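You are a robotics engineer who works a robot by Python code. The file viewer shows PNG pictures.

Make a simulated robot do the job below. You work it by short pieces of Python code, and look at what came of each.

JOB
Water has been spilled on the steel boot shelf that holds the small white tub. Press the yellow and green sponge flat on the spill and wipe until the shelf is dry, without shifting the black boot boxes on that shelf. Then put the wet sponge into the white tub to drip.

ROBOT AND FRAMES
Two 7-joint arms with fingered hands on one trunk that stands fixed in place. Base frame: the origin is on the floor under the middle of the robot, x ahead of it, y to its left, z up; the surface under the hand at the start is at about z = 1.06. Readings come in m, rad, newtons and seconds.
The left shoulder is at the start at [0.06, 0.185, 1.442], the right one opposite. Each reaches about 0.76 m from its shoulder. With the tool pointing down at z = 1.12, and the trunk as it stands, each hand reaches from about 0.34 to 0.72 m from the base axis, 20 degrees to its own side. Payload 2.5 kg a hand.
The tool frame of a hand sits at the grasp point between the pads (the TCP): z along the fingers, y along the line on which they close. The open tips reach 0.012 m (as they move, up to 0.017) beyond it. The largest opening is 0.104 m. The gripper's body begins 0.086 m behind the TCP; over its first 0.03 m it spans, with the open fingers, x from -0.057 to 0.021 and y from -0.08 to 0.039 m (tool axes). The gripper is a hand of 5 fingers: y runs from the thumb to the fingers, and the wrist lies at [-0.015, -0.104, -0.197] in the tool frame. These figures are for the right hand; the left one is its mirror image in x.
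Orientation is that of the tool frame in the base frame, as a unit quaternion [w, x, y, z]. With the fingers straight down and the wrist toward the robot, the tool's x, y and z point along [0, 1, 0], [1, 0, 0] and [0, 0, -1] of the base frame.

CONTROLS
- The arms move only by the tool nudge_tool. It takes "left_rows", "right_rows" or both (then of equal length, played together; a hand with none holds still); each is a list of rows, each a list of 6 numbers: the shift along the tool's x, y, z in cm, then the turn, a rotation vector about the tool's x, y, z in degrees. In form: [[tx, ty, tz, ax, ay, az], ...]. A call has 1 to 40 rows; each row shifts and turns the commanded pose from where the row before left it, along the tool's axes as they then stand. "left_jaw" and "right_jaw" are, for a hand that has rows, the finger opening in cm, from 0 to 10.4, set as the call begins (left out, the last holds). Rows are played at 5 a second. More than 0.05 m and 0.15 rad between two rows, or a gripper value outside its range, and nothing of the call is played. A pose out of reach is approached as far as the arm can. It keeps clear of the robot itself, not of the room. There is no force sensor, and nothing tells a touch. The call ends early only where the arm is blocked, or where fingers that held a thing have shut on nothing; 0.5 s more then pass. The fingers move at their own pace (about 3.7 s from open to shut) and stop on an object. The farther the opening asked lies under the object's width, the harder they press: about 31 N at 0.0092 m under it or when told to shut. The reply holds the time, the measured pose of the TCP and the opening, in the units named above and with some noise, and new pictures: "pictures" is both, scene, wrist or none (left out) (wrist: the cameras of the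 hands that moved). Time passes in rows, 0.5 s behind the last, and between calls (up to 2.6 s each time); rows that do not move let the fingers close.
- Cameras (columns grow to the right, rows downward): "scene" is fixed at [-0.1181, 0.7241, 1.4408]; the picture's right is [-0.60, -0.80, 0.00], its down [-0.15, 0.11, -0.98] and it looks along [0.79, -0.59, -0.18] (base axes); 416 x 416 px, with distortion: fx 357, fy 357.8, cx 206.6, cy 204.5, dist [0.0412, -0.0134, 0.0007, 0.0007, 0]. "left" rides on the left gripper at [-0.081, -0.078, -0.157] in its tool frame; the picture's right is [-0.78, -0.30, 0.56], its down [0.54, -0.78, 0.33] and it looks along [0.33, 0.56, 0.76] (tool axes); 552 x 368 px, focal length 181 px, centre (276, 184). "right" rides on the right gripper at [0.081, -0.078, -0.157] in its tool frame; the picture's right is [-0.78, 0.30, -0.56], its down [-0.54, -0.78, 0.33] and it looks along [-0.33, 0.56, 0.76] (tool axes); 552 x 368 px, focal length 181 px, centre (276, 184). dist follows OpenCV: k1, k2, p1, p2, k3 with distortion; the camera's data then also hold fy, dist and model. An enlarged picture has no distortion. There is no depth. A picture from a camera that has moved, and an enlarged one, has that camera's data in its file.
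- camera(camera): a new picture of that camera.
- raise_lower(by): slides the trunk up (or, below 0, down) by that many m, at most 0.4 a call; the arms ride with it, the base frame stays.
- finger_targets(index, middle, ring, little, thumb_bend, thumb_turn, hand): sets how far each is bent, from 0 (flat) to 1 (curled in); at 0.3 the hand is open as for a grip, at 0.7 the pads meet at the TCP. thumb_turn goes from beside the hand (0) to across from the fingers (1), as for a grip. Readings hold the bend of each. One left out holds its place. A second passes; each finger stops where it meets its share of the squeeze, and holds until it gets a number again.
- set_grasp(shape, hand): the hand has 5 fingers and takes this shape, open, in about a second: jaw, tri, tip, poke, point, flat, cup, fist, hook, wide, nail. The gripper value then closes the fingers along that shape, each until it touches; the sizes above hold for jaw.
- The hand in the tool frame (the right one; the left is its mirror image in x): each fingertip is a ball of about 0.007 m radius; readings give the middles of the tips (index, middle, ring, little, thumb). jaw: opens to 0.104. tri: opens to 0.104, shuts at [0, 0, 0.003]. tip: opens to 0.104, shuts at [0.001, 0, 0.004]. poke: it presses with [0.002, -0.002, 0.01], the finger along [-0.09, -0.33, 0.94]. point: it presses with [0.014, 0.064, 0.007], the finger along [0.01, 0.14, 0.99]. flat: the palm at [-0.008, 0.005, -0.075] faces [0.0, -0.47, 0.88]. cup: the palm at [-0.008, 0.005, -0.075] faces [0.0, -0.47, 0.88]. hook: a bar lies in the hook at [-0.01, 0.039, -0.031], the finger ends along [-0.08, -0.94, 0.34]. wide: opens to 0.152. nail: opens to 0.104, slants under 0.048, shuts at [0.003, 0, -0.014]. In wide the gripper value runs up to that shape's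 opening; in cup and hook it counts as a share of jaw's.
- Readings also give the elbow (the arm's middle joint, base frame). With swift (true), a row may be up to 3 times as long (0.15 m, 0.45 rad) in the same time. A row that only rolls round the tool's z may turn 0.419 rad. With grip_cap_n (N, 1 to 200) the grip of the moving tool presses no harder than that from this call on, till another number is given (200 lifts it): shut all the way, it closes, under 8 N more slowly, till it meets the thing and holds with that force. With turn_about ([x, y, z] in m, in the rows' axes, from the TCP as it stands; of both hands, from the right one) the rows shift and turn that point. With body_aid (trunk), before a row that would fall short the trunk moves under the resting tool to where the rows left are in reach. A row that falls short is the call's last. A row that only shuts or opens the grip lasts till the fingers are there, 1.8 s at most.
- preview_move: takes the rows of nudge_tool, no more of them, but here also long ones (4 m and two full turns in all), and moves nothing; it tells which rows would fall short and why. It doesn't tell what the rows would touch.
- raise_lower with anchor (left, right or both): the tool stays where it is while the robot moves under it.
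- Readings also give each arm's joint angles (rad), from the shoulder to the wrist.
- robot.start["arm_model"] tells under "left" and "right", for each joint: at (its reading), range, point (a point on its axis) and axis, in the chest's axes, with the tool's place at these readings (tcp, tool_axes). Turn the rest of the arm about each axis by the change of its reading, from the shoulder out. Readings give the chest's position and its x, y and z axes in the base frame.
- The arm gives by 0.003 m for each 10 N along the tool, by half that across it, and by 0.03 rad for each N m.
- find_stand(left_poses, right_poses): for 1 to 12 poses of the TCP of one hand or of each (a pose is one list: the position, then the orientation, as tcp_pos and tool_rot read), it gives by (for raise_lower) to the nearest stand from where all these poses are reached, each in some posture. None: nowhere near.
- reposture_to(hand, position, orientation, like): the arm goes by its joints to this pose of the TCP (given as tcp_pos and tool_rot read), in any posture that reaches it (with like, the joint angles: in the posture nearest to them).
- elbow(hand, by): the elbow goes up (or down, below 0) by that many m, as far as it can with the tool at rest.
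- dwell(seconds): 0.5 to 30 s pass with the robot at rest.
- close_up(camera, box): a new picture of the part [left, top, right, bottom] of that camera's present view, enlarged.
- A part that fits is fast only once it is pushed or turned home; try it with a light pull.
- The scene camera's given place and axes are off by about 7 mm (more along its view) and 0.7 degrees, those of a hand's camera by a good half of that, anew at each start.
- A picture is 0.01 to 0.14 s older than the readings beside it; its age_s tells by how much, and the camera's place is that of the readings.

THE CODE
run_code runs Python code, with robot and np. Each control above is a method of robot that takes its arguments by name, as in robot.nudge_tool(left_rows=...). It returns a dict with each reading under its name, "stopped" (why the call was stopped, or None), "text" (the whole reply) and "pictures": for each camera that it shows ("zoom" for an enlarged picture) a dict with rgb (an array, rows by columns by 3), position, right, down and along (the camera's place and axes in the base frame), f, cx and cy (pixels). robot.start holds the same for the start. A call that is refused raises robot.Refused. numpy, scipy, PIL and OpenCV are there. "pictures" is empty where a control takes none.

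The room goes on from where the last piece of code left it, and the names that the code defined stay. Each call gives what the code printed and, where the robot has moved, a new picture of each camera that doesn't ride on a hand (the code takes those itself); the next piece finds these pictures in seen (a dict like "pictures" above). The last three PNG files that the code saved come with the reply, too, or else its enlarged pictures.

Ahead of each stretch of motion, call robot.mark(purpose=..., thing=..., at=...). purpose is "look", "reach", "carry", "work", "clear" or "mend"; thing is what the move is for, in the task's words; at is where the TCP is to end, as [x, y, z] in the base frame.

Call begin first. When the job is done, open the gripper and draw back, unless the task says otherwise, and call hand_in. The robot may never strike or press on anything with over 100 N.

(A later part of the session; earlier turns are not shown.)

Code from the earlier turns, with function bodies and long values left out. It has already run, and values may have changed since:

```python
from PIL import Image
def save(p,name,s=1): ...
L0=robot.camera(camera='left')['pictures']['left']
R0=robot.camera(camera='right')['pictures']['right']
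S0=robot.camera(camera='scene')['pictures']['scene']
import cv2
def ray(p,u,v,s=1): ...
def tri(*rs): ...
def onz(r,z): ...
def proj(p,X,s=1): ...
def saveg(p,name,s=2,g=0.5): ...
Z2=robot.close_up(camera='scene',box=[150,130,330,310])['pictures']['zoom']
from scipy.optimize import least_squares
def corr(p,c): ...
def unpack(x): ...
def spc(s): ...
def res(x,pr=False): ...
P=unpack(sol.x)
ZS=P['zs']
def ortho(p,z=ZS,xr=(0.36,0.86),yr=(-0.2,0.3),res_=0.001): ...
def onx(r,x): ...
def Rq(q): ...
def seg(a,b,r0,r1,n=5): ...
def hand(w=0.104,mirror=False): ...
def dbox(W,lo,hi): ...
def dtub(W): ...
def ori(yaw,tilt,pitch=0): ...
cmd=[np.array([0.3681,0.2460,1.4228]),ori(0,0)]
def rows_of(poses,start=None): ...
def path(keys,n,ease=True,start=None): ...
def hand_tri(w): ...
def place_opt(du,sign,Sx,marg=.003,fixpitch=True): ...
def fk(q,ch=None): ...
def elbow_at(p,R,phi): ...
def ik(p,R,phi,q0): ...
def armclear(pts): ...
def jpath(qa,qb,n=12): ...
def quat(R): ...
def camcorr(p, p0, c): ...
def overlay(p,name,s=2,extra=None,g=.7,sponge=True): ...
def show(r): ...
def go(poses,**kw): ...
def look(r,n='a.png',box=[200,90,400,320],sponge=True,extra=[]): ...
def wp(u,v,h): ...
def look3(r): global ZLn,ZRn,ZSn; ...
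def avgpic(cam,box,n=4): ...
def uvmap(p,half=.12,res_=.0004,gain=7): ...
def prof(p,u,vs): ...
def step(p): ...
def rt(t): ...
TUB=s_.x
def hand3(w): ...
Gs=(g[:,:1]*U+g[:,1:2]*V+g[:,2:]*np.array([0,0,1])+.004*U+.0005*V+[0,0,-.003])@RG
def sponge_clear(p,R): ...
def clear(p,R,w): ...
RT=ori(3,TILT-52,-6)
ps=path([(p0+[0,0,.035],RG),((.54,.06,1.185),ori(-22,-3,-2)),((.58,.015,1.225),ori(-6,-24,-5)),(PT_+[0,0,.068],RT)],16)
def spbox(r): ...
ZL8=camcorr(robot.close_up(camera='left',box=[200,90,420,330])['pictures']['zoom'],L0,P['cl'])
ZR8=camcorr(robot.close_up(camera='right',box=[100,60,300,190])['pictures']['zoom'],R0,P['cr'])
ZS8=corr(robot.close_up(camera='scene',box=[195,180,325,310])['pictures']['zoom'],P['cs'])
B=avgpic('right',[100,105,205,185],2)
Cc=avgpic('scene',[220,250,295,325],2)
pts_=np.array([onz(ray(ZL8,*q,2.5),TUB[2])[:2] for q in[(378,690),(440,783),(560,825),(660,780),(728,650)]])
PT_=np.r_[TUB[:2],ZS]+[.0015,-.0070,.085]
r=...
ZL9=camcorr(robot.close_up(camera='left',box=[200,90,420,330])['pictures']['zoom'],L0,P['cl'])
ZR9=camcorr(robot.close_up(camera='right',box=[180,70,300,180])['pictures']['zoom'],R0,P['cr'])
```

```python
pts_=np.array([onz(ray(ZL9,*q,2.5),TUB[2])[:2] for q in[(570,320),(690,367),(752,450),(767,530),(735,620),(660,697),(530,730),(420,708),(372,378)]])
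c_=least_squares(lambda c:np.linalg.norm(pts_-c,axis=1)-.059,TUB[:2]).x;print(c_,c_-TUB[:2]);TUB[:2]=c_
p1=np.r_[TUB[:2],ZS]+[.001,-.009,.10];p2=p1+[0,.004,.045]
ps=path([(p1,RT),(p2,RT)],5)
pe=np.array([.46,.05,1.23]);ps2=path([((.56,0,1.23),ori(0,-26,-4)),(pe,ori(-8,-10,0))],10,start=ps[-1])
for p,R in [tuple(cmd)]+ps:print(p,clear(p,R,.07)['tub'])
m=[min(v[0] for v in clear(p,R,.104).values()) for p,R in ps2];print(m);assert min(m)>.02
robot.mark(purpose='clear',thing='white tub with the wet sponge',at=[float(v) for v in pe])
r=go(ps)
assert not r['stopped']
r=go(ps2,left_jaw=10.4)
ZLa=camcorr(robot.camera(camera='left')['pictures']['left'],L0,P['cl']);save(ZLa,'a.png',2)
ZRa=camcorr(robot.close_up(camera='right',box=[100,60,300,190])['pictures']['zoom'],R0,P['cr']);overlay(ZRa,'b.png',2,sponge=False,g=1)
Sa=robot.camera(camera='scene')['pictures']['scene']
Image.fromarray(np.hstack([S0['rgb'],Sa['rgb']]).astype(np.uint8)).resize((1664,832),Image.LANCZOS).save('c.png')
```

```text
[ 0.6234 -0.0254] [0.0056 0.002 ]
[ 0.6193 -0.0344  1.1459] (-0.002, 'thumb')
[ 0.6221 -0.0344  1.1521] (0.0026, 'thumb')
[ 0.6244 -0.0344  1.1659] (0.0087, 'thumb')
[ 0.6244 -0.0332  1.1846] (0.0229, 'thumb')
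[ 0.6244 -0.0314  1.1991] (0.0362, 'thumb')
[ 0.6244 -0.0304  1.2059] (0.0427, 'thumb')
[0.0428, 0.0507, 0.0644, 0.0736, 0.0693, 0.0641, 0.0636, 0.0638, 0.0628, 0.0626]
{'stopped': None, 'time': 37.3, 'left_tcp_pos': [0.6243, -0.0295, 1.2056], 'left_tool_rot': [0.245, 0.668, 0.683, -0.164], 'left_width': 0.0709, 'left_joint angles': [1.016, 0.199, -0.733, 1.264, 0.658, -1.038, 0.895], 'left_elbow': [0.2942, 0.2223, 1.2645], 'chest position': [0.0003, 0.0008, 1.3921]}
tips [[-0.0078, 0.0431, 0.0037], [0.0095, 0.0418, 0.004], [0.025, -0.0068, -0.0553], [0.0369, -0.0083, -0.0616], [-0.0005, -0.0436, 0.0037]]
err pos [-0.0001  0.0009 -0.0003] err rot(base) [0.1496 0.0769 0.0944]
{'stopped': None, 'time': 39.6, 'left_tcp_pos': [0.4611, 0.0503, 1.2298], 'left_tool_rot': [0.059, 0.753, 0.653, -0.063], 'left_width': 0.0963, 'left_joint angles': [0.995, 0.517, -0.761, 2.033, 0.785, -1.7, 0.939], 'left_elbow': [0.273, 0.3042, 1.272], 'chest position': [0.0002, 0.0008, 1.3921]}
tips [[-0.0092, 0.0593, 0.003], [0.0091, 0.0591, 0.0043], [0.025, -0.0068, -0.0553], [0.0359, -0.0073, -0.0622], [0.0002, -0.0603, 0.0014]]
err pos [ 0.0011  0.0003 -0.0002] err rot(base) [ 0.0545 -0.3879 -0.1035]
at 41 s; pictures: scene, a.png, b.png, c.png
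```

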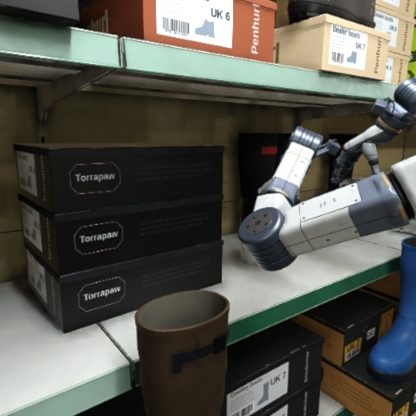

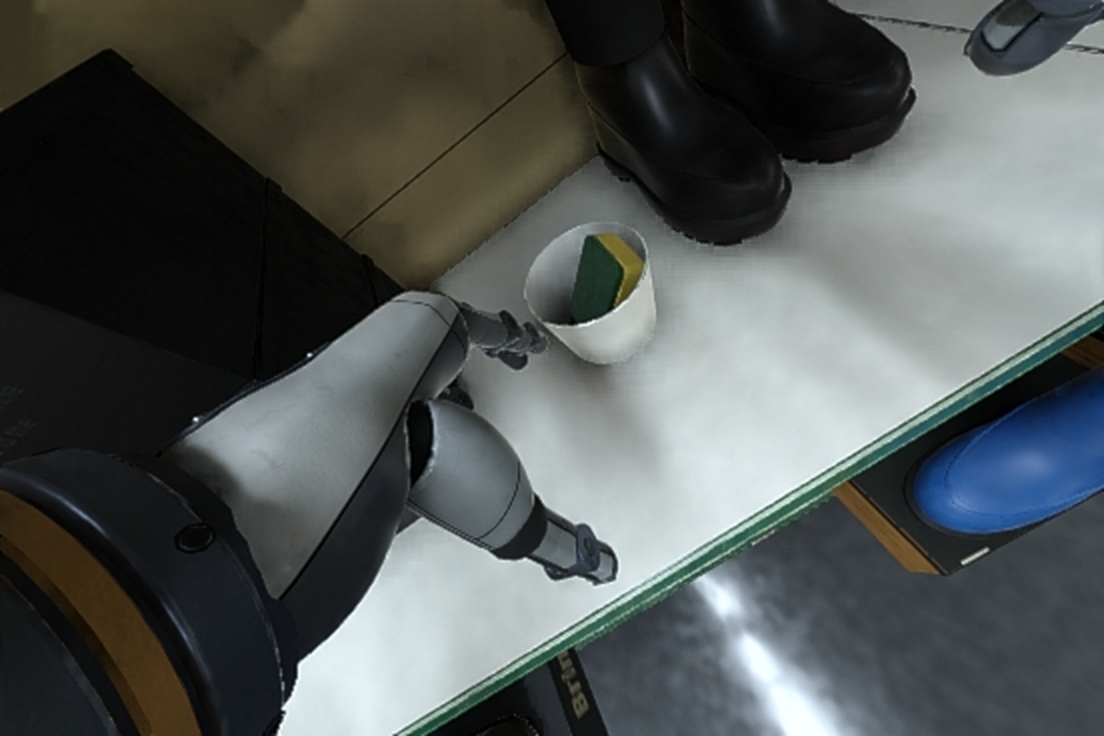

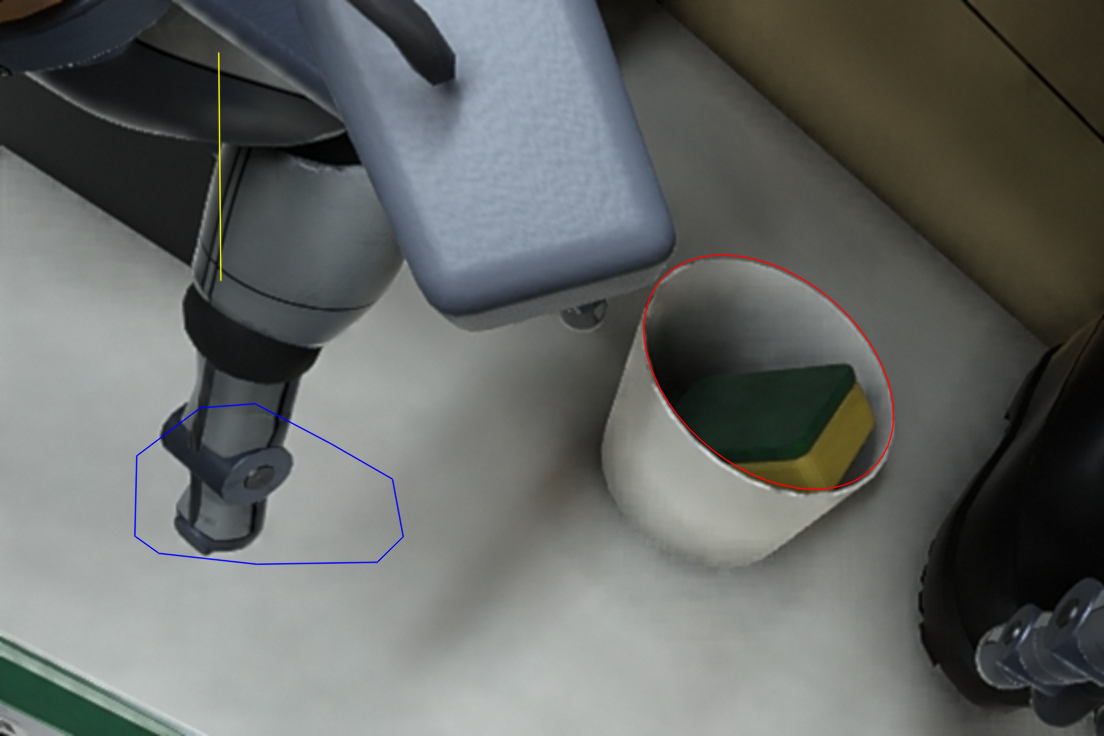

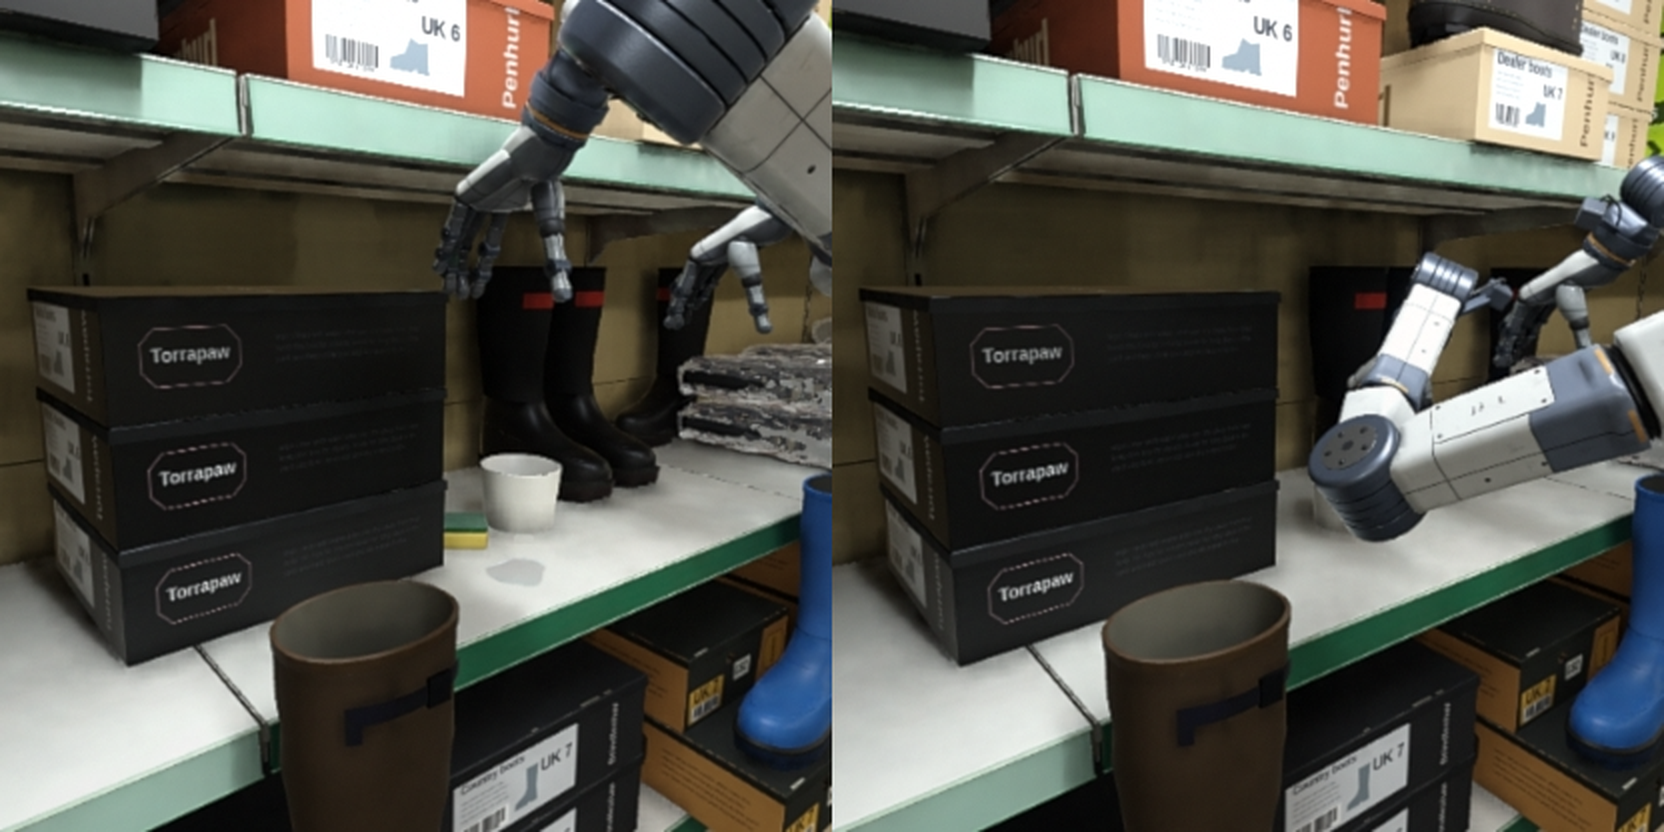

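```python
Z2b=robot.close_up(camera='scene',box=[150,130,330,310])['pictures']['zoom']
a=(np.hstack([Z2['rgb'],Z2b['rgb']])/255.)**.6*255
Image.fromarray(a.astype(np.uint8)).resize((1664,832),Image.LANCZOS).save('a.png')
for y0,y1 in((60,125),(175,245),(285,360)):
    f=lambda p:np.asarray(p['rgb'],np.float32).mean(2)[y0:y1,5:155].copy()
    print(cv2.phaseCorrelate(f(Z2),f(Z2b),cv2.createHanningWindow((150,y1-y0),cv2.CV_32F)))
Cc=avgpic('scene',[220,250,295,325],1);A=avgpic('left',[190,100,380,330],1)
Image.fromarray(np.hstack([uvmap(A),uvmap(Cc)])).save('b.png');save(A,'c.png',2.5)
```

```text
((0.014368703272111816, -0.026830749749187532), 0.823829747305976)
((0.08669945119085298, 0.1854292124776009), 0.8915075969696045)
((0.06518184609922173, 0.5254040197188772), 0.9138014214409722)
at 45 s; pictures: a.png, b.png, c.png
```

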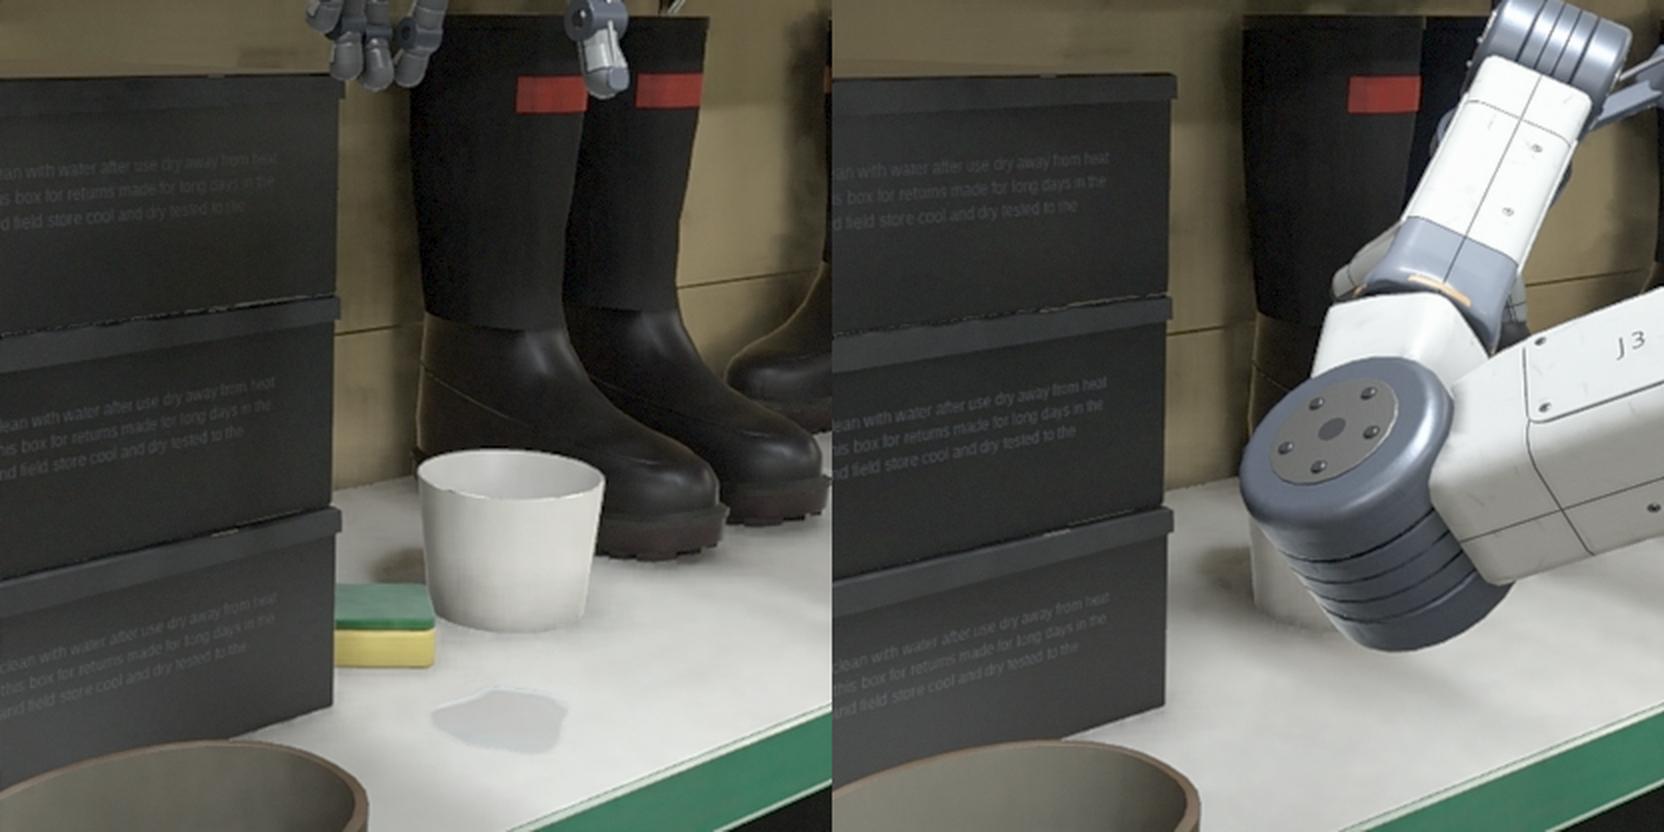

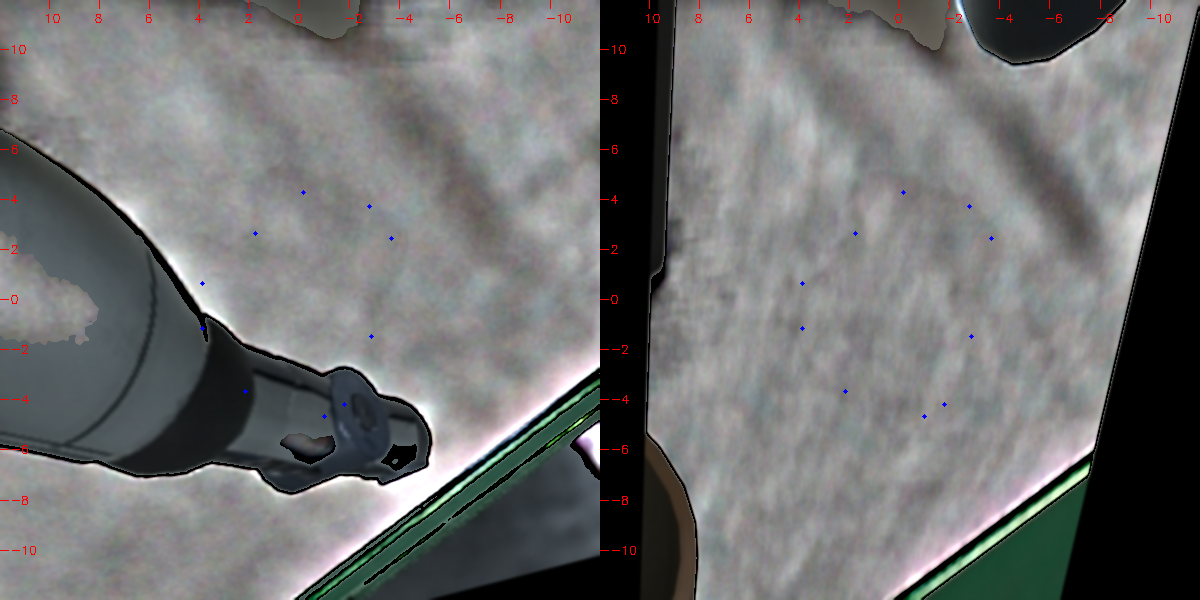

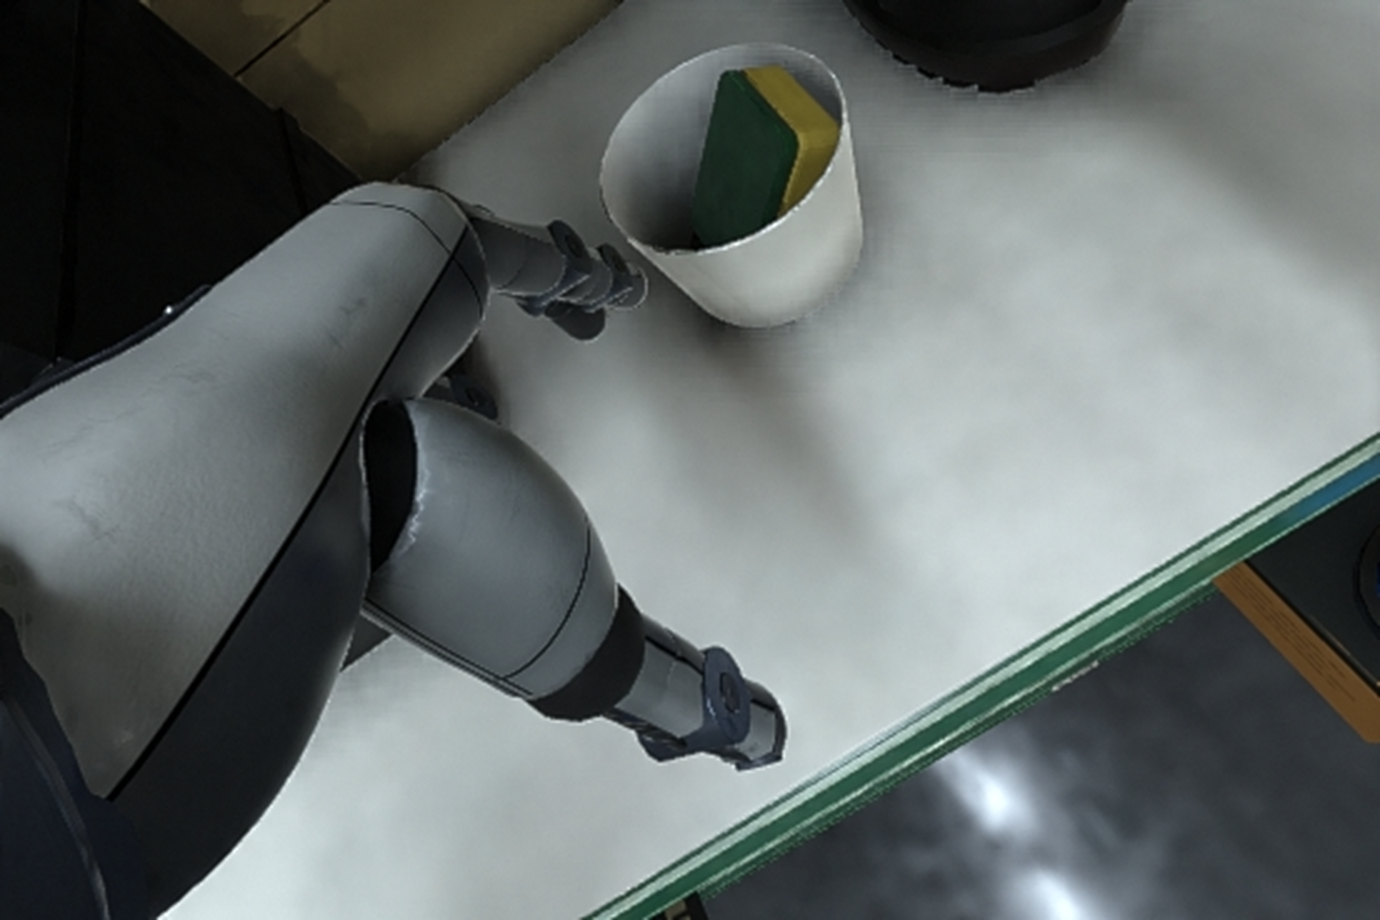

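Request:
hand_in()

```text
Handed in.
```

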